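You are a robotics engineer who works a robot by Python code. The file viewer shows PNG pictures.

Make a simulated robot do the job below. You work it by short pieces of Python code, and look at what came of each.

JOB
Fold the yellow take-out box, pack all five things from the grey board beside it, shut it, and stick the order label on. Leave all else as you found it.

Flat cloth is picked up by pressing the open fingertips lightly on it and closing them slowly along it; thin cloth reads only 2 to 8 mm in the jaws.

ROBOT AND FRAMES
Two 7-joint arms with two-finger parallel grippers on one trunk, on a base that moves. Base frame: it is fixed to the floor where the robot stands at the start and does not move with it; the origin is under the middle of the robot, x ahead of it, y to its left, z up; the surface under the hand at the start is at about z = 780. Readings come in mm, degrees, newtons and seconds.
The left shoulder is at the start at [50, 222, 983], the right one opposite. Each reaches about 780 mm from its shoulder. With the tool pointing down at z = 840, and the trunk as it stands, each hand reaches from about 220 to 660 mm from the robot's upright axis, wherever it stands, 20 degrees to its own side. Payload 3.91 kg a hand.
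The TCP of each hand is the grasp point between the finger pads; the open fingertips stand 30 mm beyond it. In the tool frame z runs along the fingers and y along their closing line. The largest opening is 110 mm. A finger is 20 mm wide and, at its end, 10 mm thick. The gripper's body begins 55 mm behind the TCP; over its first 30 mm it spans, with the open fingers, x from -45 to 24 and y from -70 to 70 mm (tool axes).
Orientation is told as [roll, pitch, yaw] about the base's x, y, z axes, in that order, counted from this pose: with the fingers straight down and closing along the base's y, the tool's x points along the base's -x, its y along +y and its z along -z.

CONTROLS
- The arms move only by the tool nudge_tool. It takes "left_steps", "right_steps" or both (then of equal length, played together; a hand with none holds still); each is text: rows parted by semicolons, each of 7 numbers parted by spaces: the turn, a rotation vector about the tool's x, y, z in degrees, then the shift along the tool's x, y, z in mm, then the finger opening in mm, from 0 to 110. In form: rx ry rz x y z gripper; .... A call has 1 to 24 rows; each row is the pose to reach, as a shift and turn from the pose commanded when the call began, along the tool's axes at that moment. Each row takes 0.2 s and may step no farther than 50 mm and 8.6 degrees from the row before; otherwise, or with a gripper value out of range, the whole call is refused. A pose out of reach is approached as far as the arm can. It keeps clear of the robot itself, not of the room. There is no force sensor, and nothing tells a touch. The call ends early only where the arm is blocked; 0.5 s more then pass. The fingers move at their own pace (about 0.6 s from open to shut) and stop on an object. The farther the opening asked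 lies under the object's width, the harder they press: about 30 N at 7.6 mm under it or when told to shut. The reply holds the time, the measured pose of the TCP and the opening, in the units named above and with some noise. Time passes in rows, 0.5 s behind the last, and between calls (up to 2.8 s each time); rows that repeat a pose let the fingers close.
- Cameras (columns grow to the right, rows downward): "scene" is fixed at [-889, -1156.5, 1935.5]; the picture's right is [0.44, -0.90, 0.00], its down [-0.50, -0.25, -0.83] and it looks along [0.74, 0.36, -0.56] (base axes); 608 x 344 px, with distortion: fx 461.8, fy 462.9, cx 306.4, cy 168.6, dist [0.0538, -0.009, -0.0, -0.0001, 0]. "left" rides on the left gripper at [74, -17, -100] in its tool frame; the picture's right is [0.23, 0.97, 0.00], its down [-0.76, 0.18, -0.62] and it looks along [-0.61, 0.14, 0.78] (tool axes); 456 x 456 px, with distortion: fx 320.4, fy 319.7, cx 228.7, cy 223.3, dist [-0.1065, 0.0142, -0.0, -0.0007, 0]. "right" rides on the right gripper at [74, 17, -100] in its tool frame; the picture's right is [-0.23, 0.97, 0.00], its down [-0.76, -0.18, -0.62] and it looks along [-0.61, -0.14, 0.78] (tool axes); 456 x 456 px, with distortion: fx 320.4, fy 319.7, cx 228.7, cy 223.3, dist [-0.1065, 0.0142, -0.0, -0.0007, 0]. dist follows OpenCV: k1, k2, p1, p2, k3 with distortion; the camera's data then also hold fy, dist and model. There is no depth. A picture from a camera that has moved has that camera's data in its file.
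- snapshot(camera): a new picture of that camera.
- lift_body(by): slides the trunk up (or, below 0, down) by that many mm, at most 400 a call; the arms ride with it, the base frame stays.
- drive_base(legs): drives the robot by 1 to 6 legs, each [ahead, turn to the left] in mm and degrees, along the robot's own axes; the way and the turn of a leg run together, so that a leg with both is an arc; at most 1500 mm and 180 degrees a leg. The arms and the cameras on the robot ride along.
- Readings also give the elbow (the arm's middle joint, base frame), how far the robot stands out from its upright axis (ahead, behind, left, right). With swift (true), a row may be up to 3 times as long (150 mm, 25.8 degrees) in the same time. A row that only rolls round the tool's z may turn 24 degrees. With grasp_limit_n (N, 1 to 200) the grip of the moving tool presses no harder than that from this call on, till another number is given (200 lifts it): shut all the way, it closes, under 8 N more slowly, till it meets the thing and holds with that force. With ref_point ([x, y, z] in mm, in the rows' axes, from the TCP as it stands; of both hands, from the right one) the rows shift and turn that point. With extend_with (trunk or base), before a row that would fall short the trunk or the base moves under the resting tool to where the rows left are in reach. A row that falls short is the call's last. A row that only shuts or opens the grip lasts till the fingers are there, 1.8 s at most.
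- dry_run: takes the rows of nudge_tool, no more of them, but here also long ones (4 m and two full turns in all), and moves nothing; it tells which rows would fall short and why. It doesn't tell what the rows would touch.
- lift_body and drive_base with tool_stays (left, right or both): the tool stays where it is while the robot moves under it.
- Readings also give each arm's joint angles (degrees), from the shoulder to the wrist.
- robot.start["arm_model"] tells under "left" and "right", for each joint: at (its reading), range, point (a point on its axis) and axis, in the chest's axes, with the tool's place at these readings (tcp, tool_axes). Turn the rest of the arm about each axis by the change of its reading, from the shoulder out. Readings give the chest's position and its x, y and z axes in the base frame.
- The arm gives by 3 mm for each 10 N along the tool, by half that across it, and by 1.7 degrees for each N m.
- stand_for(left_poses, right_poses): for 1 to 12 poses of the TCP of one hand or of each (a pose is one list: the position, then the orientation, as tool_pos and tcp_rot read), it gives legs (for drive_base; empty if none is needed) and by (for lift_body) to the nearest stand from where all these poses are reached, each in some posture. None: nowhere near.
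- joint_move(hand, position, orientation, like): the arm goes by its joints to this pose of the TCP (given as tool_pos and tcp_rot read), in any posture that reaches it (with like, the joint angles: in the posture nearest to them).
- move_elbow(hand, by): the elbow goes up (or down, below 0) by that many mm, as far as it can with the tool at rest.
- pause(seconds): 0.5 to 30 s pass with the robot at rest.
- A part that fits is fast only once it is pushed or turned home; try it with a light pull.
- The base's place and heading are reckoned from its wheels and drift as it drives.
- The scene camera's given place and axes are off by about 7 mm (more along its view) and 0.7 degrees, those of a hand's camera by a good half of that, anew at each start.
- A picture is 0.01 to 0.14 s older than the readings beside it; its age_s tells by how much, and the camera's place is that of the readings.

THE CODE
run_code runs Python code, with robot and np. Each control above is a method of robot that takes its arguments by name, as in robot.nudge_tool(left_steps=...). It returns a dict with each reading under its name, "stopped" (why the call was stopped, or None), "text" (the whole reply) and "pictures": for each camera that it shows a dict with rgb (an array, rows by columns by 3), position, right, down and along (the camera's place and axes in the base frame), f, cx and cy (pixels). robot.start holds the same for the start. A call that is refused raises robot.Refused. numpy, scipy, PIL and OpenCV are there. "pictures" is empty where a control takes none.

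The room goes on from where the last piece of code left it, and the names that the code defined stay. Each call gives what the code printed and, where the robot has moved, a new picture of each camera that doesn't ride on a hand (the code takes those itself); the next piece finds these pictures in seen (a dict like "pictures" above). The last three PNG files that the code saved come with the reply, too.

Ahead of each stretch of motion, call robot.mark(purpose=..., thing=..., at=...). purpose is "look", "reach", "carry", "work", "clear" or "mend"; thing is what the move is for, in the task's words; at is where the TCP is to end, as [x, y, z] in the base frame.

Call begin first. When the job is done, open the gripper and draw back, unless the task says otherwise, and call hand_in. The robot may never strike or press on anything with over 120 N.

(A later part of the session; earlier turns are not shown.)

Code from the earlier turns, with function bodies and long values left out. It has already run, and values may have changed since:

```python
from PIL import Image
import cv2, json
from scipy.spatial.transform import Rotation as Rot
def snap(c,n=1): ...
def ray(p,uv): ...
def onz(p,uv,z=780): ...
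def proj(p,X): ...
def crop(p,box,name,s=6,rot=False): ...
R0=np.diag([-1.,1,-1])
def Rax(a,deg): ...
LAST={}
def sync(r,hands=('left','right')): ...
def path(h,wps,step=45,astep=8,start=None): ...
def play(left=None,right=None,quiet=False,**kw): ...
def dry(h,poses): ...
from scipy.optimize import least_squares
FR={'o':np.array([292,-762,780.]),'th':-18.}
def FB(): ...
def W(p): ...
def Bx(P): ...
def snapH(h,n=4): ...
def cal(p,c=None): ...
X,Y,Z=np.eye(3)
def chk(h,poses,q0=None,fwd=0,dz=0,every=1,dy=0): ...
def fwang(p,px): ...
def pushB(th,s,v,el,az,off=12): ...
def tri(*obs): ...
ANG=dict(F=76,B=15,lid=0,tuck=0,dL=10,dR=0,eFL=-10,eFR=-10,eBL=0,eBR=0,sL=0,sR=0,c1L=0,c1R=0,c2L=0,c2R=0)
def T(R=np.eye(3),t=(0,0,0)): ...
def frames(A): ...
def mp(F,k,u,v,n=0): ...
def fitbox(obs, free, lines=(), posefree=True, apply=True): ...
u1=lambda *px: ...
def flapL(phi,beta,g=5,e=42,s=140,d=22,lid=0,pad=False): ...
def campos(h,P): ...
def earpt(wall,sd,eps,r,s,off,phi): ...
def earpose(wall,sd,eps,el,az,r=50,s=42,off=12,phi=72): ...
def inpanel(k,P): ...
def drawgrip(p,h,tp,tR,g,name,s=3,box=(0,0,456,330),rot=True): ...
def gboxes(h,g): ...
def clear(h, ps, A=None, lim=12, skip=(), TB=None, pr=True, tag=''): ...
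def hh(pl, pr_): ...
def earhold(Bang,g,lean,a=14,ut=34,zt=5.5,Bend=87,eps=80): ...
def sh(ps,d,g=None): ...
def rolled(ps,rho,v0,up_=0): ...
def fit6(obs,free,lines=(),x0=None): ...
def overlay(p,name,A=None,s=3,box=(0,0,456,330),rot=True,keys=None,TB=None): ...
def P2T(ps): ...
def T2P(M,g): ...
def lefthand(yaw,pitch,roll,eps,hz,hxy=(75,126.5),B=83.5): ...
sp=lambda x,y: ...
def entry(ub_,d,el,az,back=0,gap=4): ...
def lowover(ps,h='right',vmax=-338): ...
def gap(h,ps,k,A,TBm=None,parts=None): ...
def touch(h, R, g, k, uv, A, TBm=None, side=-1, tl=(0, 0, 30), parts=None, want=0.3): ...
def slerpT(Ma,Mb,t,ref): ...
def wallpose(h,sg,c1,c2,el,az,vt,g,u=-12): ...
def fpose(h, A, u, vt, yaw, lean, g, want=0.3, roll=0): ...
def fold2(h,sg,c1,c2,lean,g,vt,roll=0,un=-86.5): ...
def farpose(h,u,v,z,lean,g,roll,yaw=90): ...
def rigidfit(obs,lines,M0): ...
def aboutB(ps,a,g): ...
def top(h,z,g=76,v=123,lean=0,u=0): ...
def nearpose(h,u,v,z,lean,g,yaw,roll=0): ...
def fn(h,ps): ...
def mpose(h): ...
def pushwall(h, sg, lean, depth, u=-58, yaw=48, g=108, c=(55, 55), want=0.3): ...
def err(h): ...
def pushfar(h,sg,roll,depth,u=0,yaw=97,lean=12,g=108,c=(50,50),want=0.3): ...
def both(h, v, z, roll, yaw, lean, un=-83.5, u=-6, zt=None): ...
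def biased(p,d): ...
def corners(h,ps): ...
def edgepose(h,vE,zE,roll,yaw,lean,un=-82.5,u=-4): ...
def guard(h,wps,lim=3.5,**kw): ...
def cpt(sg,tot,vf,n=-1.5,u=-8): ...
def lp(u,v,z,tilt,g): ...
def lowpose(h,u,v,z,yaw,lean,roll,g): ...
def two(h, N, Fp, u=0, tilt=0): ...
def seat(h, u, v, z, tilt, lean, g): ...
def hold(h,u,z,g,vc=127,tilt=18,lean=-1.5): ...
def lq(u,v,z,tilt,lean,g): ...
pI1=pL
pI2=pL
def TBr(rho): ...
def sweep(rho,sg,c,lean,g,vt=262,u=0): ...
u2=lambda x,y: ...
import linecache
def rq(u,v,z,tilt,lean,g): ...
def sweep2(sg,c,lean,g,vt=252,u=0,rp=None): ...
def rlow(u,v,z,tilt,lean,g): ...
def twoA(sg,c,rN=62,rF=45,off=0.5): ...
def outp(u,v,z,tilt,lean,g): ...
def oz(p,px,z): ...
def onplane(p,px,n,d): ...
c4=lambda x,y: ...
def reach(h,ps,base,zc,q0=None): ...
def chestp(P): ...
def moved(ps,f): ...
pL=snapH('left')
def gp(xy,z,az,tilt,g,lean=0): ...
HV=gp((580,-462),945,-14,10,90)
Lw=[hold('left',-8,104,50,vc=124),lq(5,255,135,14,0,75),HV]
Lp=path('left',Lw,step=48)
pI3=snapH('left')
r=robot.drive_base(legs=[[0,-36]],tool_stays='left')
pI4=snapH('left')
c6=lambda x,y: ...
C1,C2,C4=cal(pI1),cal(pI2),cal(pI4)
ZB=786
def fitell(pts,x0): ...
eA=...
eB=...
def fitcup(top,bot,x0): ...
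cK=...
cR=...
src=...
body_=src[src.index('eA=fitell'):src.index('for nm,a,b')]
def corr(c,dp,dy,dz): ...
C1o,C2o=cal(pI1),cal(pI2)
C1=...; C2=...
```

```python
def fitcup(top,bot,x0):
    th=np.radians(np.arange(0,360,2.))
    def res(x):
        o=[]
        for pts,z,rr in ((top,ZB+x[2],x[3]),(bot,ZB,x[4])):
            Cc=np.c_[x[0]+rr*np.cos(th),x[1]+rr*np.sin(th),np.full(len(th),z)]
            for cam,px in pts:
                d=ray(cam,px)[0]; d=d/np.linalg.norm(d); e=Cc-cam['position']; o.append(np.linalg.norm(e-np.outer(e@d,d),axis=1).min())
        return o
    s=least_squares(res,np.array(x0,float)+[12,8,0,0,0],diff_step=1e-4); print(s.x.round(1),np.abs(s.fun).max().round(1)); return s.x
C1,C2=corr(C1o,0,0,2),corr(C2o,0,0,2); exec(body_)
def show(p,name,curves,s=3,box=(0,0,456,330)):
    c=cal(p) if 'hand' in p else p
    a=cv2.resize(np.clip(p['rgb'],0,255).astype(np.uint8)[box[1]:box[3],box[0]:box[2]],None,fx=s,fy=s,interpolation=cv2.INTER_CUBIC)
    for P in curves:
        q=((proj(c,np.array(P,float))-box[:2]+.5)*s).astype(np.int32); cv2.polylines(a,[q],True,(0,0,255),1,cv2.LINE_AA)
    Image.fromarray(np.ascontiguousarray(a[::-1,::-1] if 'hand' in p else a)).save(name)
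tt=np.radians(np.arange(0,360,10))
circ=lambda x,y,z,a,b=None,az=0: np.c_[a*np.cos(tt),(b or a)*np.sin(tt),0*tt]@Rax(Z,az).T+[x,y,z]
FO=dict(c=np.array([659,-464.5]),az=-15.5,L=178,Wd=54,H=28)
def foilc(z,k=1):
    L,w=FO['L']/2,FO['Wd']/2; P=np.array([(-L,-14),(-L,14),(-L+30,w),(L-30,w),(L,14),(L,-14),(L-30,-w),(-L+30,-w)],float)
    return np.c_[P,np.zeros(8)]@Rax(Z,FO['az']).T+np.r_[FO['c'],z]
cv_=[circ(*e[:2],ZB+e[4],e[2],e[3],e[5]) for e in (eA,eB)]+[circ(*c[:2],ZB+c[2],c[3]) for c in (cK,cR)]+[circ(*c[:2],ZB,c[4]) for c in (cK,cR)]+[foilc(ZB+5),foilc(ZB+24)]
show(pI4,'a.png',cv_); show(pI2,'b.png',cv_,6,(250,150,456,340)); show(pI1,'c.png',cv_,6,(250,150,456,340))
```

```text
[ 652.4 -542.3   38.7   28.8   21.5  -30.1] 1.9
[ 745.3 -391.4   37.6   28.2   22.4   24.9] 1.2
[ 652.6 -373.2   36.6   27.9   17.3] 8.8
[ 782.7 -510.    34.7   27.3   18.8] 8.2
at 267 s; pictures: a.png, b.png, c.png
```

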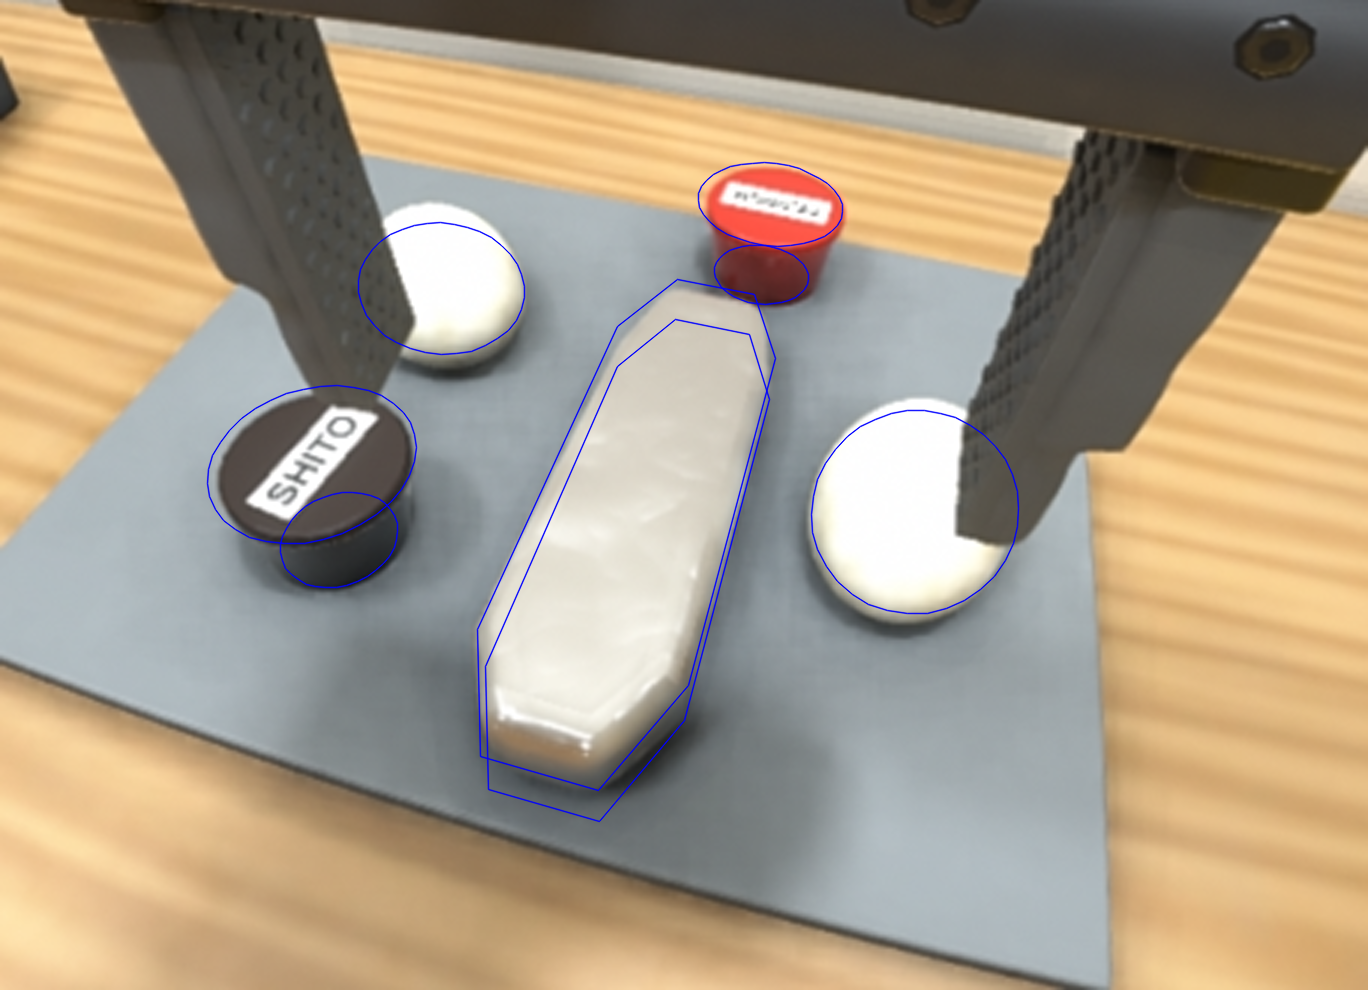

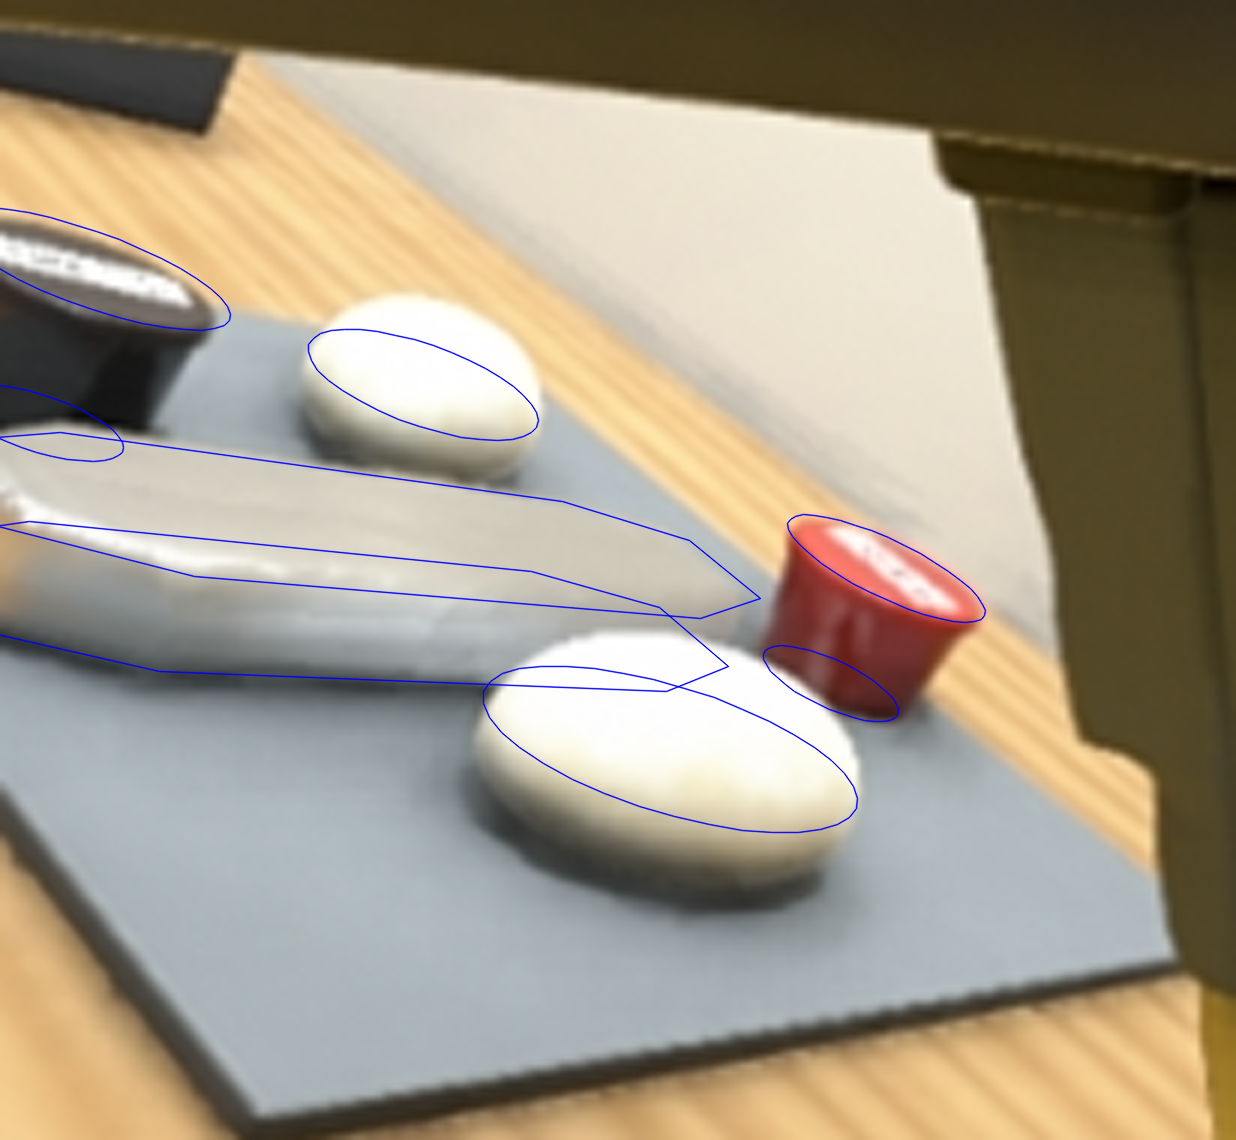

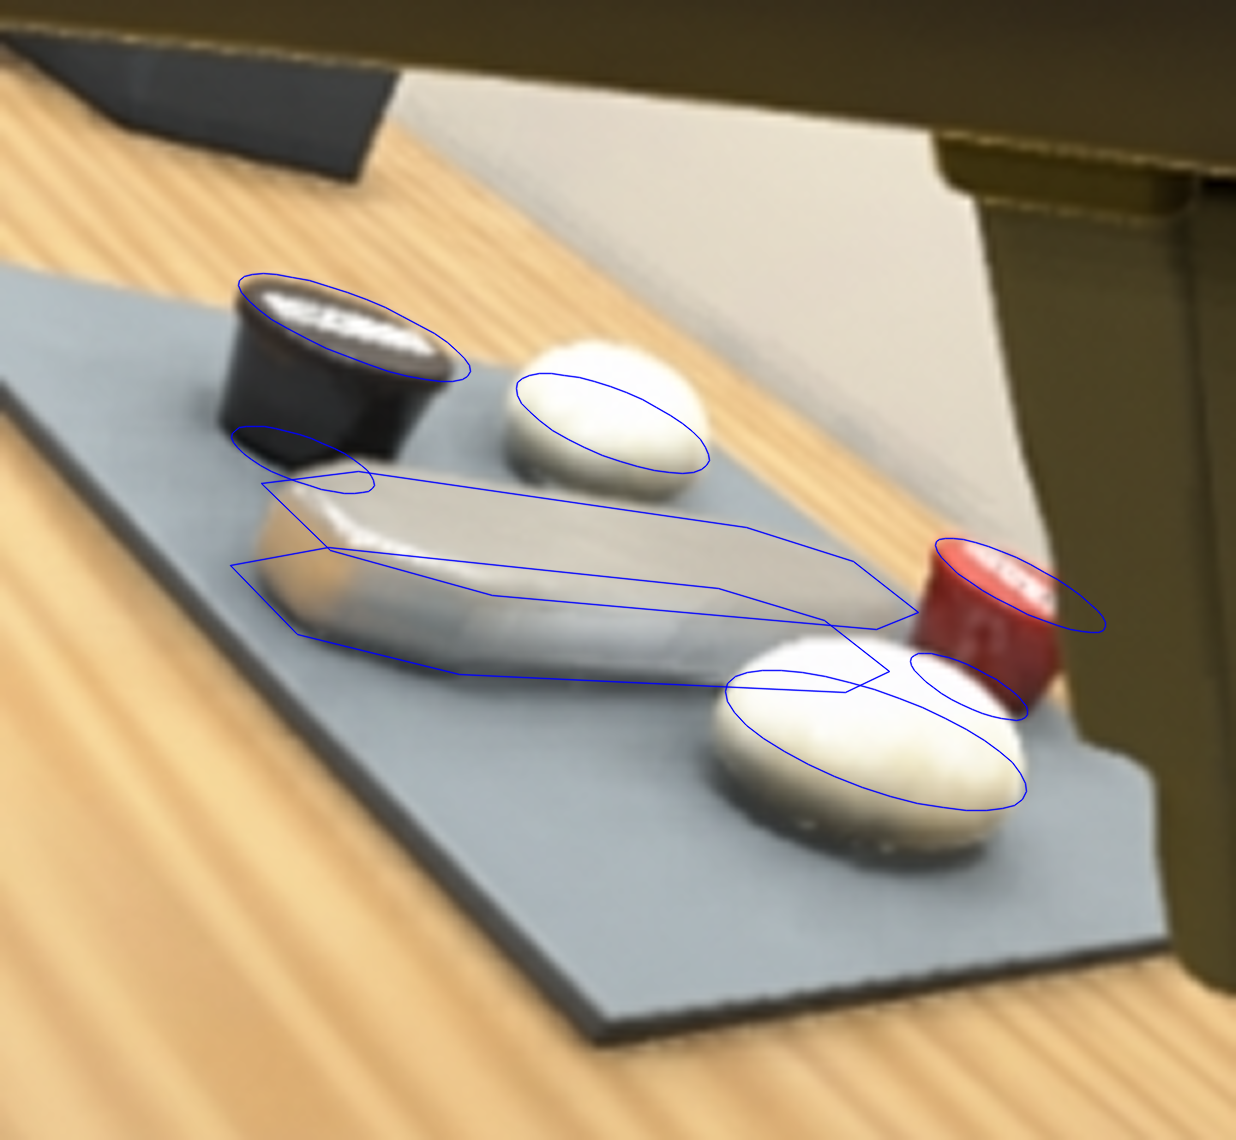

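```python
ANG.update(F=89,B=85.4)
obs=[(pL,u1(190,600),'sL',(-82,211,0)),(pL,u1(232,682),'F',(-162.5,126.5,0)),(pL,u1(385,560),'c2L',(-78,219.5,-1.5)),(pL,u1(755,299),'base',(80,120.7,1.5))]
lines=[(pL,u1(920,324),'B',(83,-127,1.5),(83,0,1.5)),(pL,u1(1360,389),'B',(83,-127,1.5),(83,0,1.5)),(pL,u1(1360,900),'F',(-162.5,127,0),(-162.5,11,0)),(pL,u1(612,58),'sL',(82,211,-1.5),(-82,211,-1.5)),(pL,u1(640,735),'base',(80,120.7,1.5),(-80,120.7,1.5))]
fitbox(obs,['F'],lines,apply=True)
overlay(pL,'o.png',ANG,box=(0,0,456,456),s=2)
pS=snap('scene',8); overlay(pS,'s.png',ANG,box=(300,130,480,300),s=6,rot=False)
cK=np.array([655,-375,34,26,20.5]); cR=np.array([782,-512,34,26,20.5]); FO.update(c=np.array([660,-464.5]),L=168,Wd=51)
def tp(xy,ztip,az,tilt,g,zc=None):
    # the pads' centre line passes through xy at height zc; tip centre at height ztip
    R=Rax(Z,az)@Rax(Y,-tilt)@R0; zc=ztip if zc is None else zc; k=(zc-ztip)/np.cos(np.radians(tilt))
    return [np.r_[xy[0],xy[1],zc]+R[:,2]*(k-30),R,g]
def bp(u,v,ztip,az,tilt,g,zc=None): return tp(W([u,v,0]),780+ztip,FR['th']+az,tilt,g,None if zc is None else 780+zc)
G1=tp(FO['c'],793,FO['az'],5,72,800); P1=bp(-33,-25.5,10,-90,5,51,17)
for az in (-90,90):
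    P=bp(-33,-25.5,10,az,5 if az<0 else -5,51,17); clear('left',P,lim=15,tag=f'{az}')
    print(chk('left',path('left',[G1,sh(G1,(0,0,110)),sh(P,(0,0,105)),P],step=60,astep=12),every=6).round())
```

```text
shift [ 2.5 -3.6  0.5] sd [0.9 0.5 0.4] {'F': (88.7, 0.7)} max res 2.4
-90 base:tip++6,tip-+6 F:tip-+12,fin-+7,blk-+4,body+10 table:tip++9,tip-+9
0 [ 62. 104. -87.  84.  97. -58.  18.] err 0.0 0.0 elb [  3. 516.  26.]
6 [ 30. 103. -53.  92. 100. -63.  12.] err 0.0 0.0 elb [ 35. 516.  48.]
12 [  34.   54.  -37.  123.   65. -103.   16.] err 0.0 0.0 elb [ 167.  456. -144.]
16 [ 29.  30. -47. 108.  42. -99.  -2.] err 0.0 0.0 elb [ 189.  356. -227.]
[ 29.  30. -47. 108.  42. -99.  -2.]
90 base:tip++6,tip-+6 F:tip++12,fin++7,blk++4,body+7 table:tip++9,tip-+9
0 [ 62. 104. -87.  84.  97. -58.  18.] err 0.0 0.0 elb [  3. 516.  26.]
6 [ 29. 102. -51.  92.  99. -65.  48.] err 0.0 0.0 elb [ 40. 517.  45.]
12 [  28.   46.  -28.  122.   61. -112.  156.] err 0.0 0.0 elb [ 166.  432. -178.]
13 [  34.   39.  -35.  120.   58. -112.  169.] err 4.1 1.7 elb [ 197.  400. -189.]
14 [  29.   26.  -31.  117.   45. -112.  169.] err 21.0 8.6 elb [ 196.  343. -231.]
15 [  24.   22.  -32.  113.   36. -112.  169.] err 7.0 2.8 elb [ 178.  322. -250.]
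16 [  14.   10.  -23.  108.   18. -112.  156.] err 0.0 0.0 elb [ 140.  265. -281.]
[  14.   10.  -23.  108.   18. -112.  156.]
at 267 s; pictures: o.png, s.png
```

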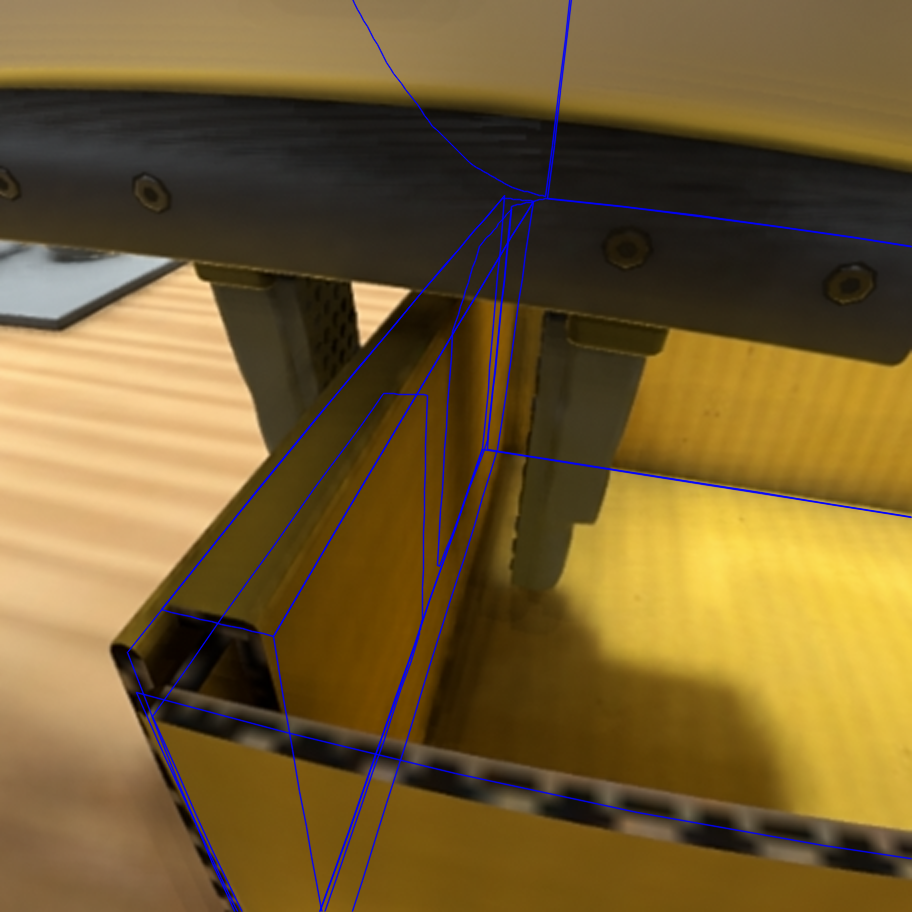

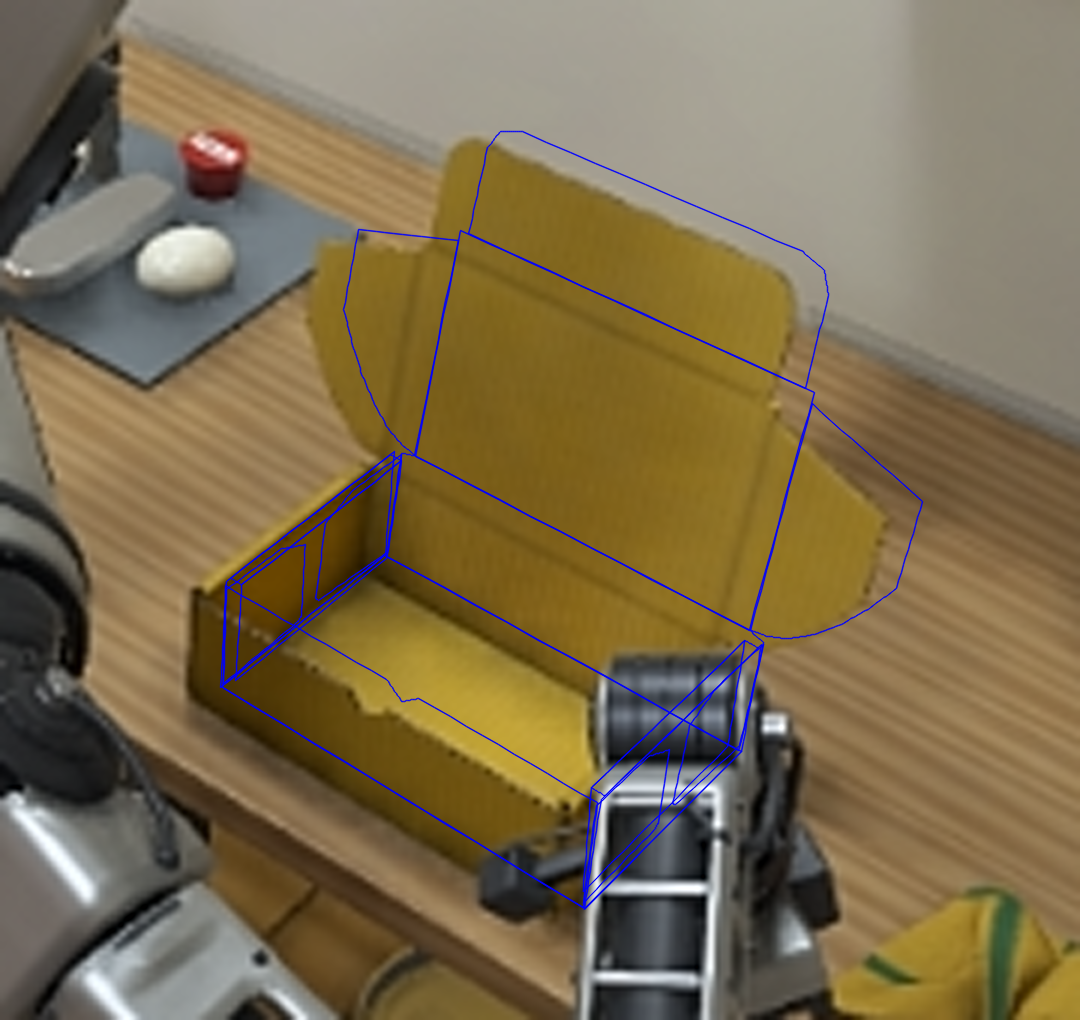

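```python
G1=tp(FO['c'],793,FO['az'],5,63,800); pre=[G1[0]-G1[1][:,2]*40,G1[1],63]
robot.mark(purpose='reach',thing='foil-wrapped thing',at=list(G1[0].round()))
r=play(left=path('left',[pre],step=40),quiet=True); print(err('left').round(1),LAST['left_opening'])
p=snapH('left'); cv_=[circ(*e[:2],ZB+e[4],e[2],e[3],e[5]) for e in (eA,eB)]+[circ(*c[:2],ZB+c[2],c[3]) for c in (cK,cR)]+[foilc(ZB+5),foilc(ZB+23)]
def foot(ps):
    g=ps[2]; return [np.array([ps[0]+ps[1]@[x,s*y,30] for x,y in ((-10,g/2),(10,g/2),(10,g/2+10),(-10,g/2+10))]) for s in (1,-1)]
show(p,'a.png',cv_+foot(G1))
```

```text
[ 0.3 -1.2  1. ] 63.2
at 268 s; pictures: scene, a.png
```

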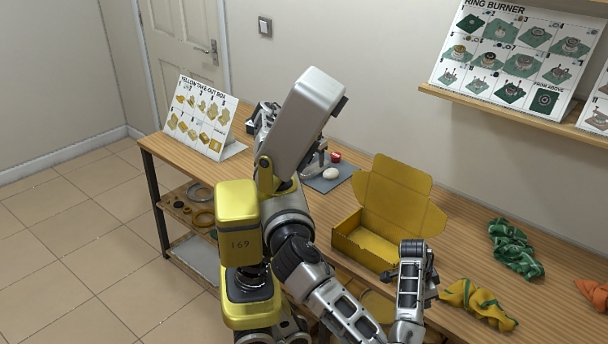

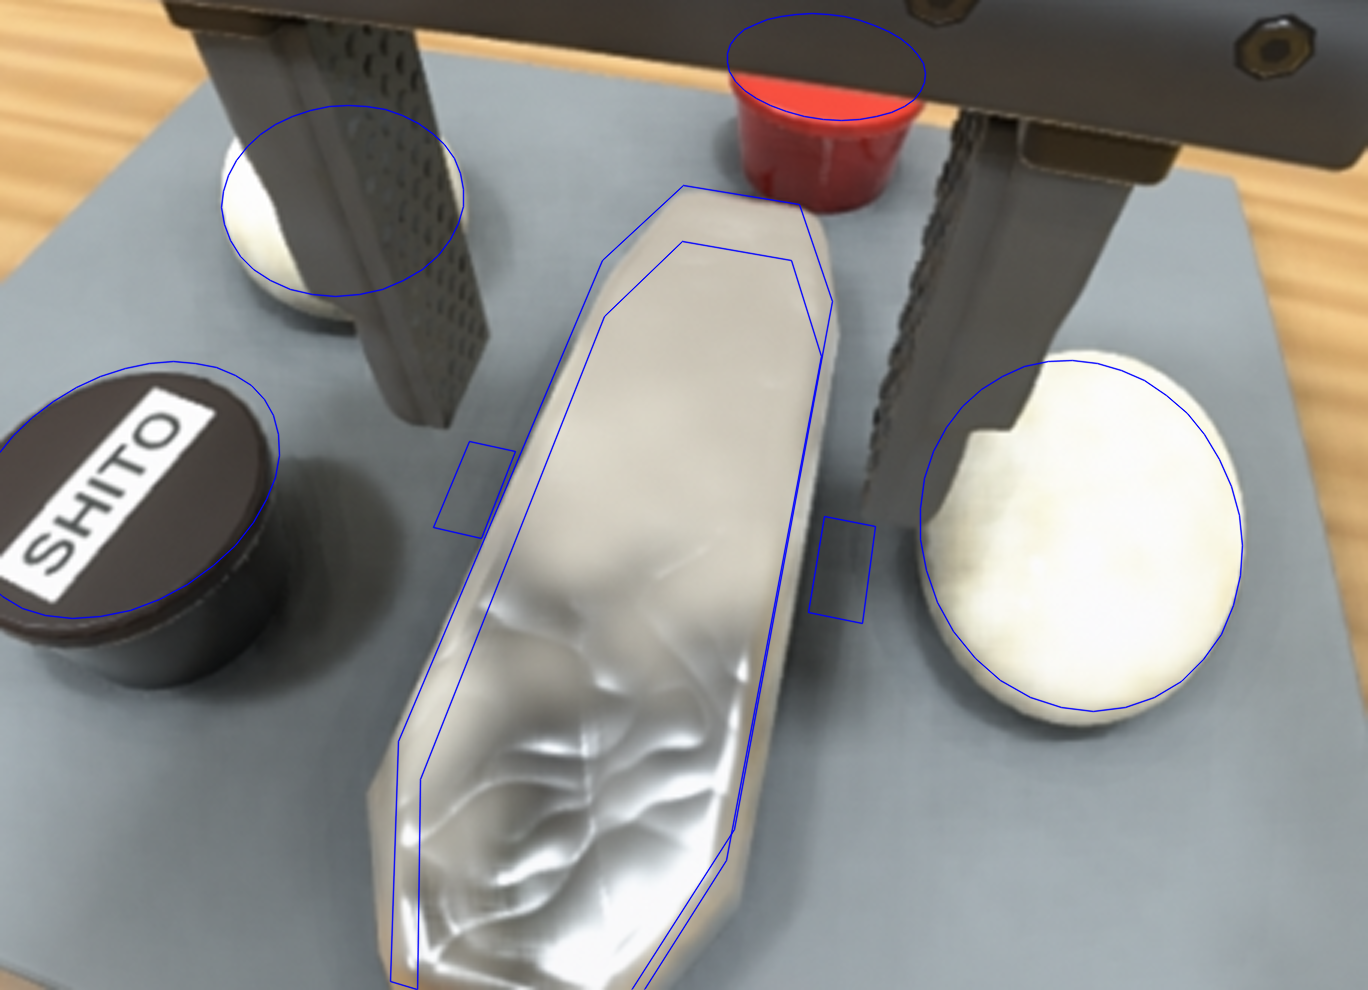

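```python
FO.update(c=np.array([658.3,-464.2]),Wd=55); cK[:2]=[653,-374.3]; cR[:2]=[780.5,-511.7]
G1=tp(FO['c'],793,FO['az'],5,66,800)
r=play(left=[[G1[0]-G1[1][:,2]*16,G1[1],66],G1],quiet=True); print(err('left').round(1))
r=play(left=[[G1[0],G1[1],0]],quiet=True,grasp_limit_n=15); print(err('left').round(1),LAST['left_opening'])
P1=bp(-32,-25.5,11,-90,5,0,18)
if 45<LAST['left_opening']<60:
    robot.mark(purpose='carry',thing='foil-wrapped thing',at=list(P1[0].round()))
    Cw=[sh([G1[0],G1[1],0],(-4,-4,22)),sh([G1[0],G1[1],0],(-25,-25,70)),bp(45,340,118,-38,5,0),bp(-25,170,118,-72,5,0),sh(P1,(0,0,94))]
    Lp=path('left',Cw,step=48,astep=8.5); print(len(Lp)); dry('left',Lp+[P1])
    r=play(left=Lp,quiet=True); print(err('left').round(1),LAST['left_opening'])
    pL=snapH('left'); overlay(pL,'o.png',ANG,box=(0,0,456,456),s=2)
```

```text
[ 0.1 -2.  -0.9]
[-0.1 -1.7 -0.9] 51.7
17
every row is in reach
[-2.   0.3  0.6] 50.8
at 274 s; pictures: scene, o.png
```

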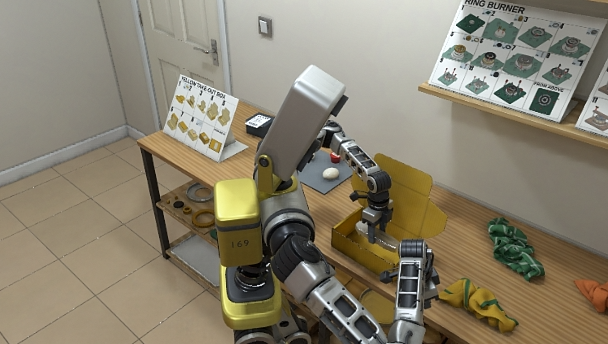

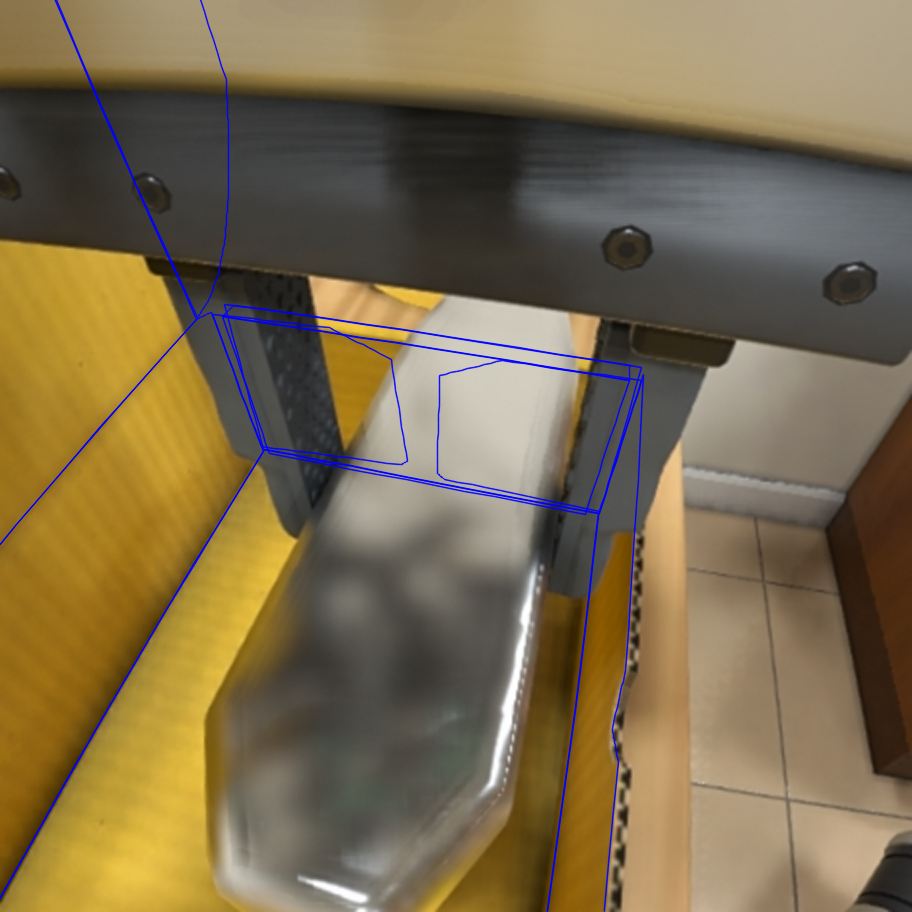

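```python
crop(pL,(100,180,360,330),'a.png',5,True); crop(pL,(110,0,250,220),'b.png',5,True)
overlay(pL,'o.png',ANG,box=(100,180,360,330),s=5)
```

```text
at 274 s; pictures: a.png, b.png, o.png
```

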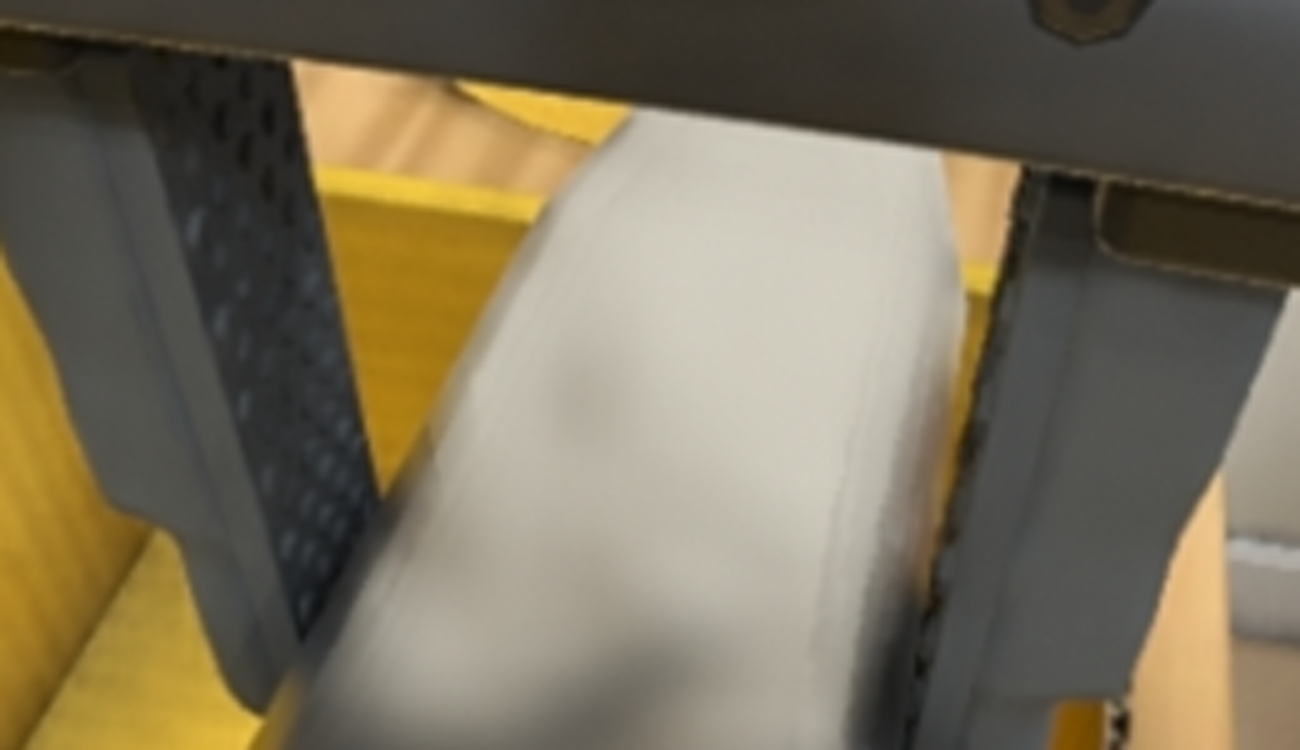

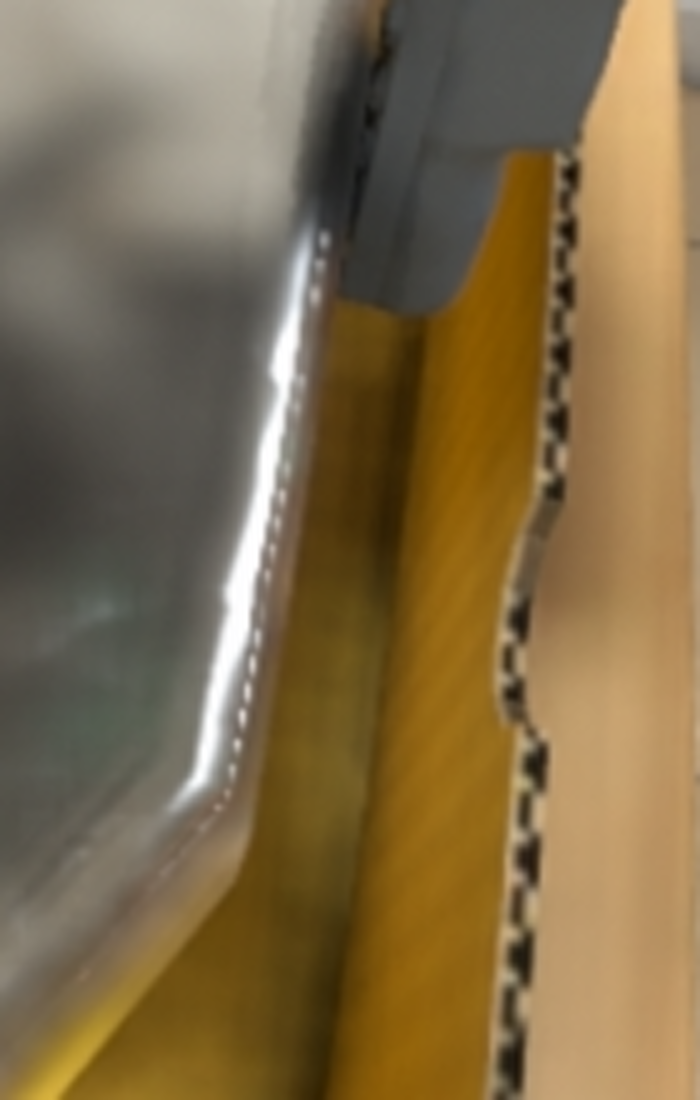

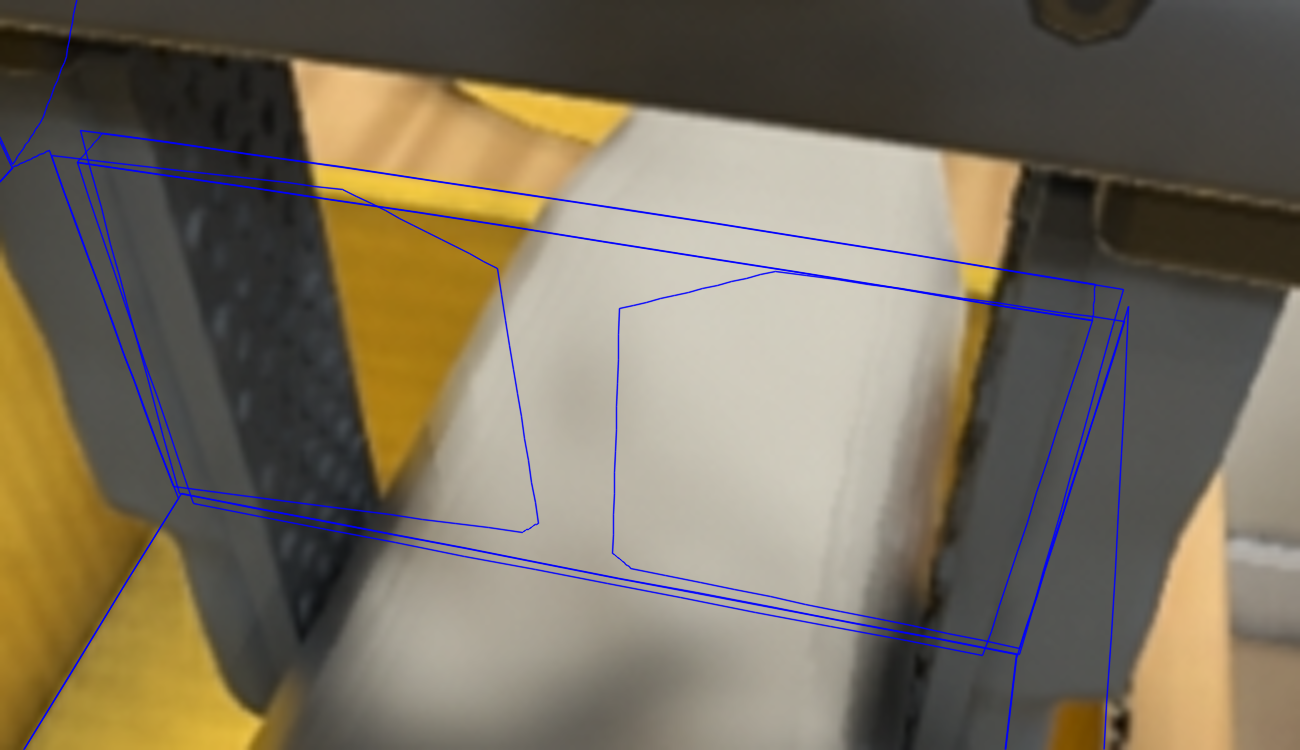

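```python
ca=lambda x,y: np.array([360-(x+.5)/5-.5,330-(y+.5)/5-.5]); cb=lambda x,y: np.array([250-(x+.5)/5-.5,220-(y+.5)/5-.5])
obs=[(pL,cb(549,492),'F',(-162.5,-11,0)),(pL,cb(531,742),'F',(-162.5,11,0))]
lines=[(pL,ca(325,167),'c1R',(78,-211,-1.5),(-78,-211,-1.5)),(pL,ca(980,264),'c1R',(78,-211,-1.5),(-78,-211,-1.5)),(pL,cb(508,1095),'F',(-162.5,127,0),(-162.5,11,0)),(pL,cb(567,160),'F',(-162.5,-127,0),(-162.5,-11,0)),
 (pL,cb(422,325),'F',(-83,-127,1.5),(-83,0,1.5)),(pL,cb(328,1095),'F',(-83,-127,1.5),(-83,0,1.5)),(pL,ca(20,745),'B',(83,-127,1.5),(83,0,1.5)),(pL,u2(3,893),'B',(83,-127,1.5),(83,0,1.5))]
fitbox(obs,['F'],lines,apply=True)
m=mpose('left'); M=T(m[1],m[0])@np.linalg.inv(T(G1[1],G1[0]+FB()@[0,-1.7,-0.9])); show(pL,'a.png',[(np.c_[foilc(z),np.ones(8)]@M.T)[:,:3] for z in (ZB+5,ZB+22)],2,(0,0,456,456))
```

```text
shift [0.7 1.7 0.7] sd [0.6 0.8 0.4] {'F': (87.1, 0.5)} max res 1.1
at 274 s; pictures: a.png
```

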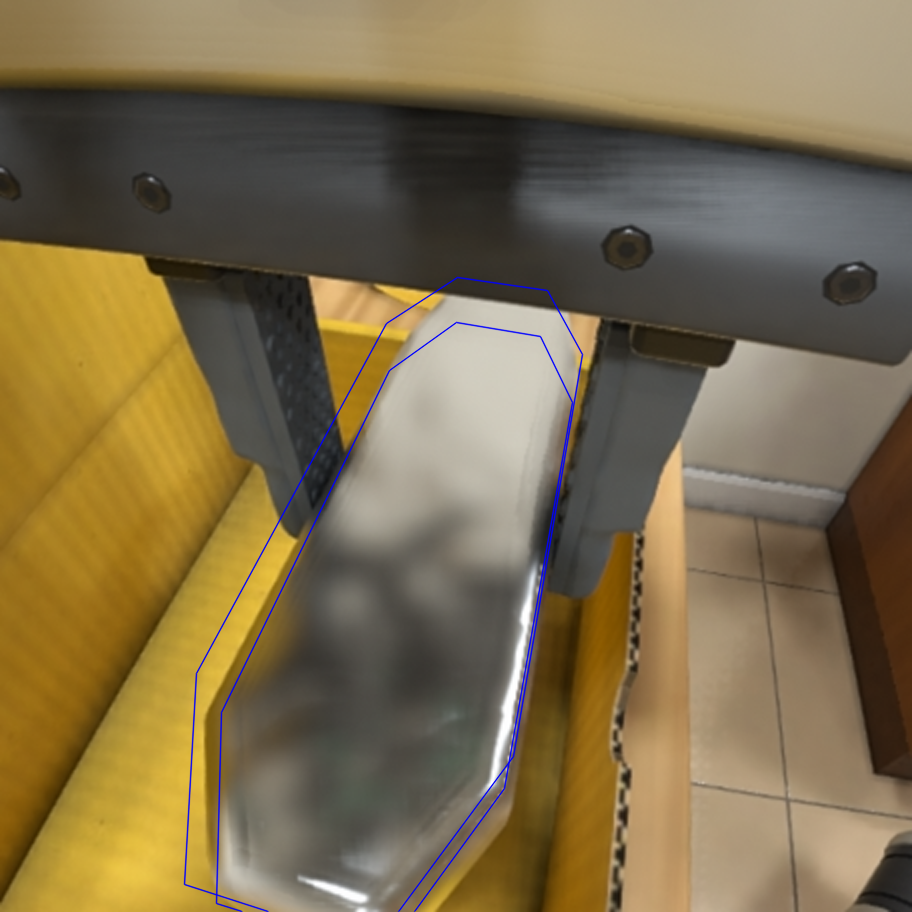

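```python
P1=bp(-31,-27,9,-90,5,0,16)
r=play(left=[sh(P1,(0,0,62)),sh(P1,(0,0,28)),sh(P1,(0,0,8)),P1],quiet=True); e=err('left'); print(e.round(1),LAST['left_opening'])
if e[2]<4:
    robot.mark(purpose='clear',thing='foil-wrapped thing',at=list(sh(P1,(0,0,95))[0].round()))
    r=play(left=[sh(P1,(0,0,0),60),sh(P1,(0,0,6),60),sh(P1,(0,0,45),60),sh(P1,(2,12,92),64)],quiet=True)
    pL=snapH('left'); overlay(pL,'o.png',ANG,box=(0,0,456,456),s=2)
    G2=tp(cK[:2],799,FR['th']-90,0,66); pre=sh(G2,(0,0,42))
    Lp=path('left',[bp(-15,150,112,-90,3,66),bp(45,320,105,-90,0,66),sh(G2,(-25,-25,62)),pre],step=49); a=dry('left',Lp+[G2])
    if 'every row' in a['text']:
        robot.mark(purpose='reach',thing='black sauce cup',at=list(G2[0].round()))
        r=play(left=Lp,quiet=True); print(err('left').round(1))
        p=snapH('left'); show(p,'a.png',[circ(*eB[:2],ZB+eB[4],eB[2],eB[3],eB[5]),circ(*cK[:2],ZB+33,26),circ(*cK[:2],ZB,20.5)]+foot(G2))
```

```text
[-1.7 -0.9  0. ] 50.8
every row is in reach
[-1.6 -1.1  1.9]
at 281 s; pictures: scene, o.png, a.png
```

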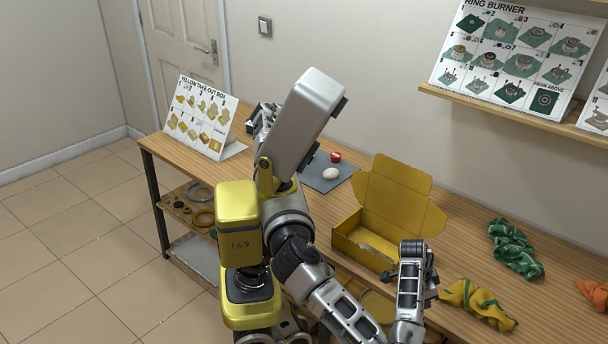

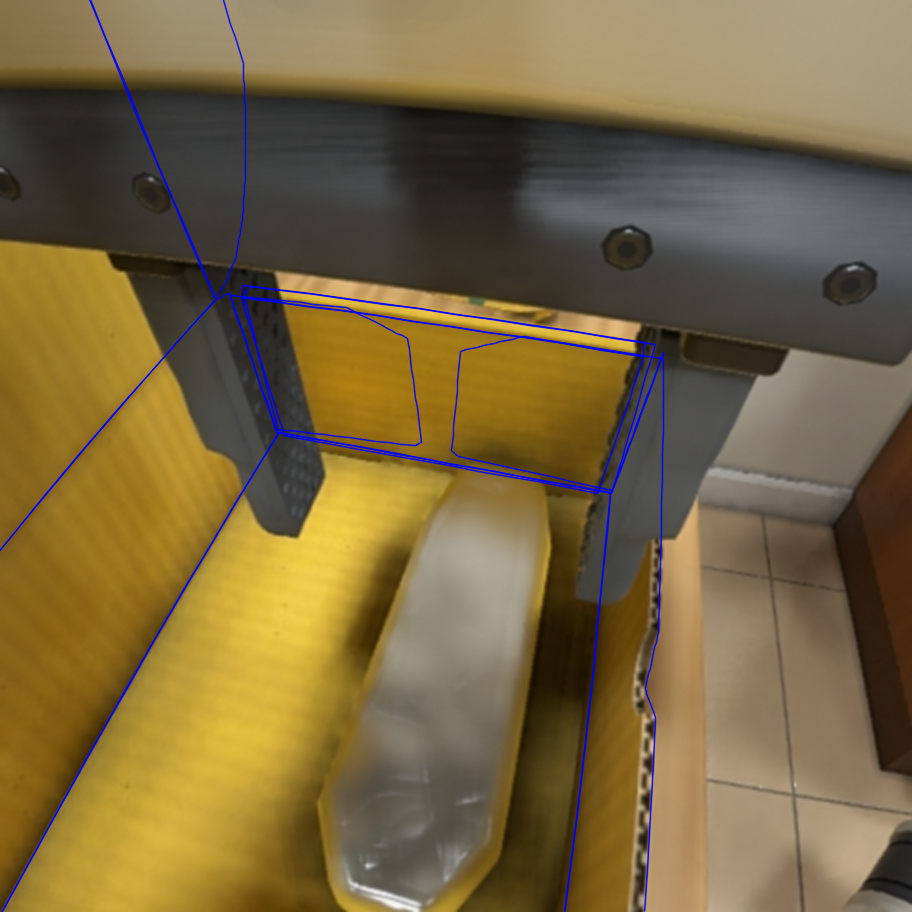

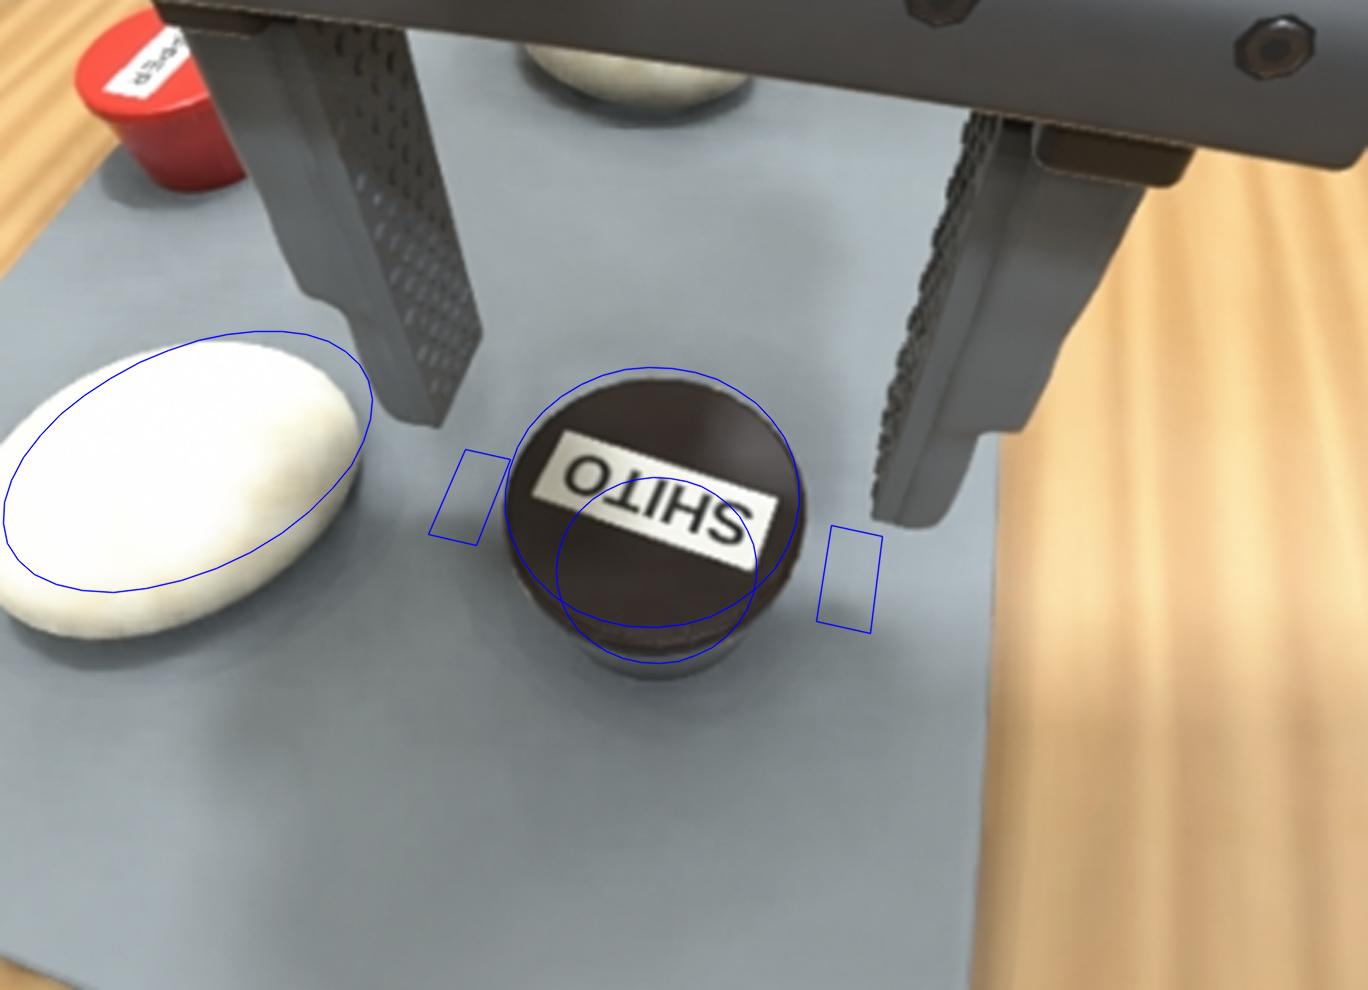

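```python
print([Bx(np.array(onz(cal(pL),u2(*px),z)).ravel()).round(1) for px,z in (((380,893),808),((375,912),800),((500,474),806),((320,800),797),((498,862),797))])
cK[:2]+=(FB()@[0,1.8,0])[:2]
G2=tp(cK[:2],799,FR['th']-90,0,66); G2=sh(G2,(1,0.5,-0.5))
r=play(left=[sh(G2,(0,0,16)),G2],quiet=True); print(err('left').round(1))
r=play(left=[sh(G2,(0,0,0),0)],quiet=True,grasp_limit_n=12); zt2=(mpose('left')[0]+mpose('left')[1]@[0,0,30])[2]-ZB; print(err('left').round(1),LAST['left_opening'],zt2)
P2=bp(-33,84.5,3+zt2,-90,0,0)
if 44<LAST['left_opening']<56:
    robot.mark(purpose='carry',thing='black sauce cup',at=list(P2[0].round()))
    g=sh(G2,(0,0,0),0); Lp=path('left',[sh(g,(-3,-3,22)),sh(g,(-40,-25,68)),bp(35,310,116,-90,0,0),bp(-22,160,116,-90,0,0),sh(P2,(0,0,92))],step=48); dry('left',Lp+[P2])
    r=play(left=Lp,quiet=True); print(err('left').round(1),LAST['left_opening'])
    pL=snapH('left'); overlay(pL,'o.png',ANG,box=(0,0,456,456),s=2)
```

```text
[array([-30.2,  51.6,  28. ]), array([-29.3,  55.5,  20. ]), array([ -32.6, -104.6,   26. ]), array([-4.1, 30.8, 17. ]), array([-59.1,  34.7,  17. ])]
[ 0.2 -1.1  2.2]
[-0.6 -1.1  1.4] 51.8 13.901462139860428
every row is in reach
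[ 0.4  0.2 -0.2] 51.8
at 287 s; pictures: scene, o.png
```

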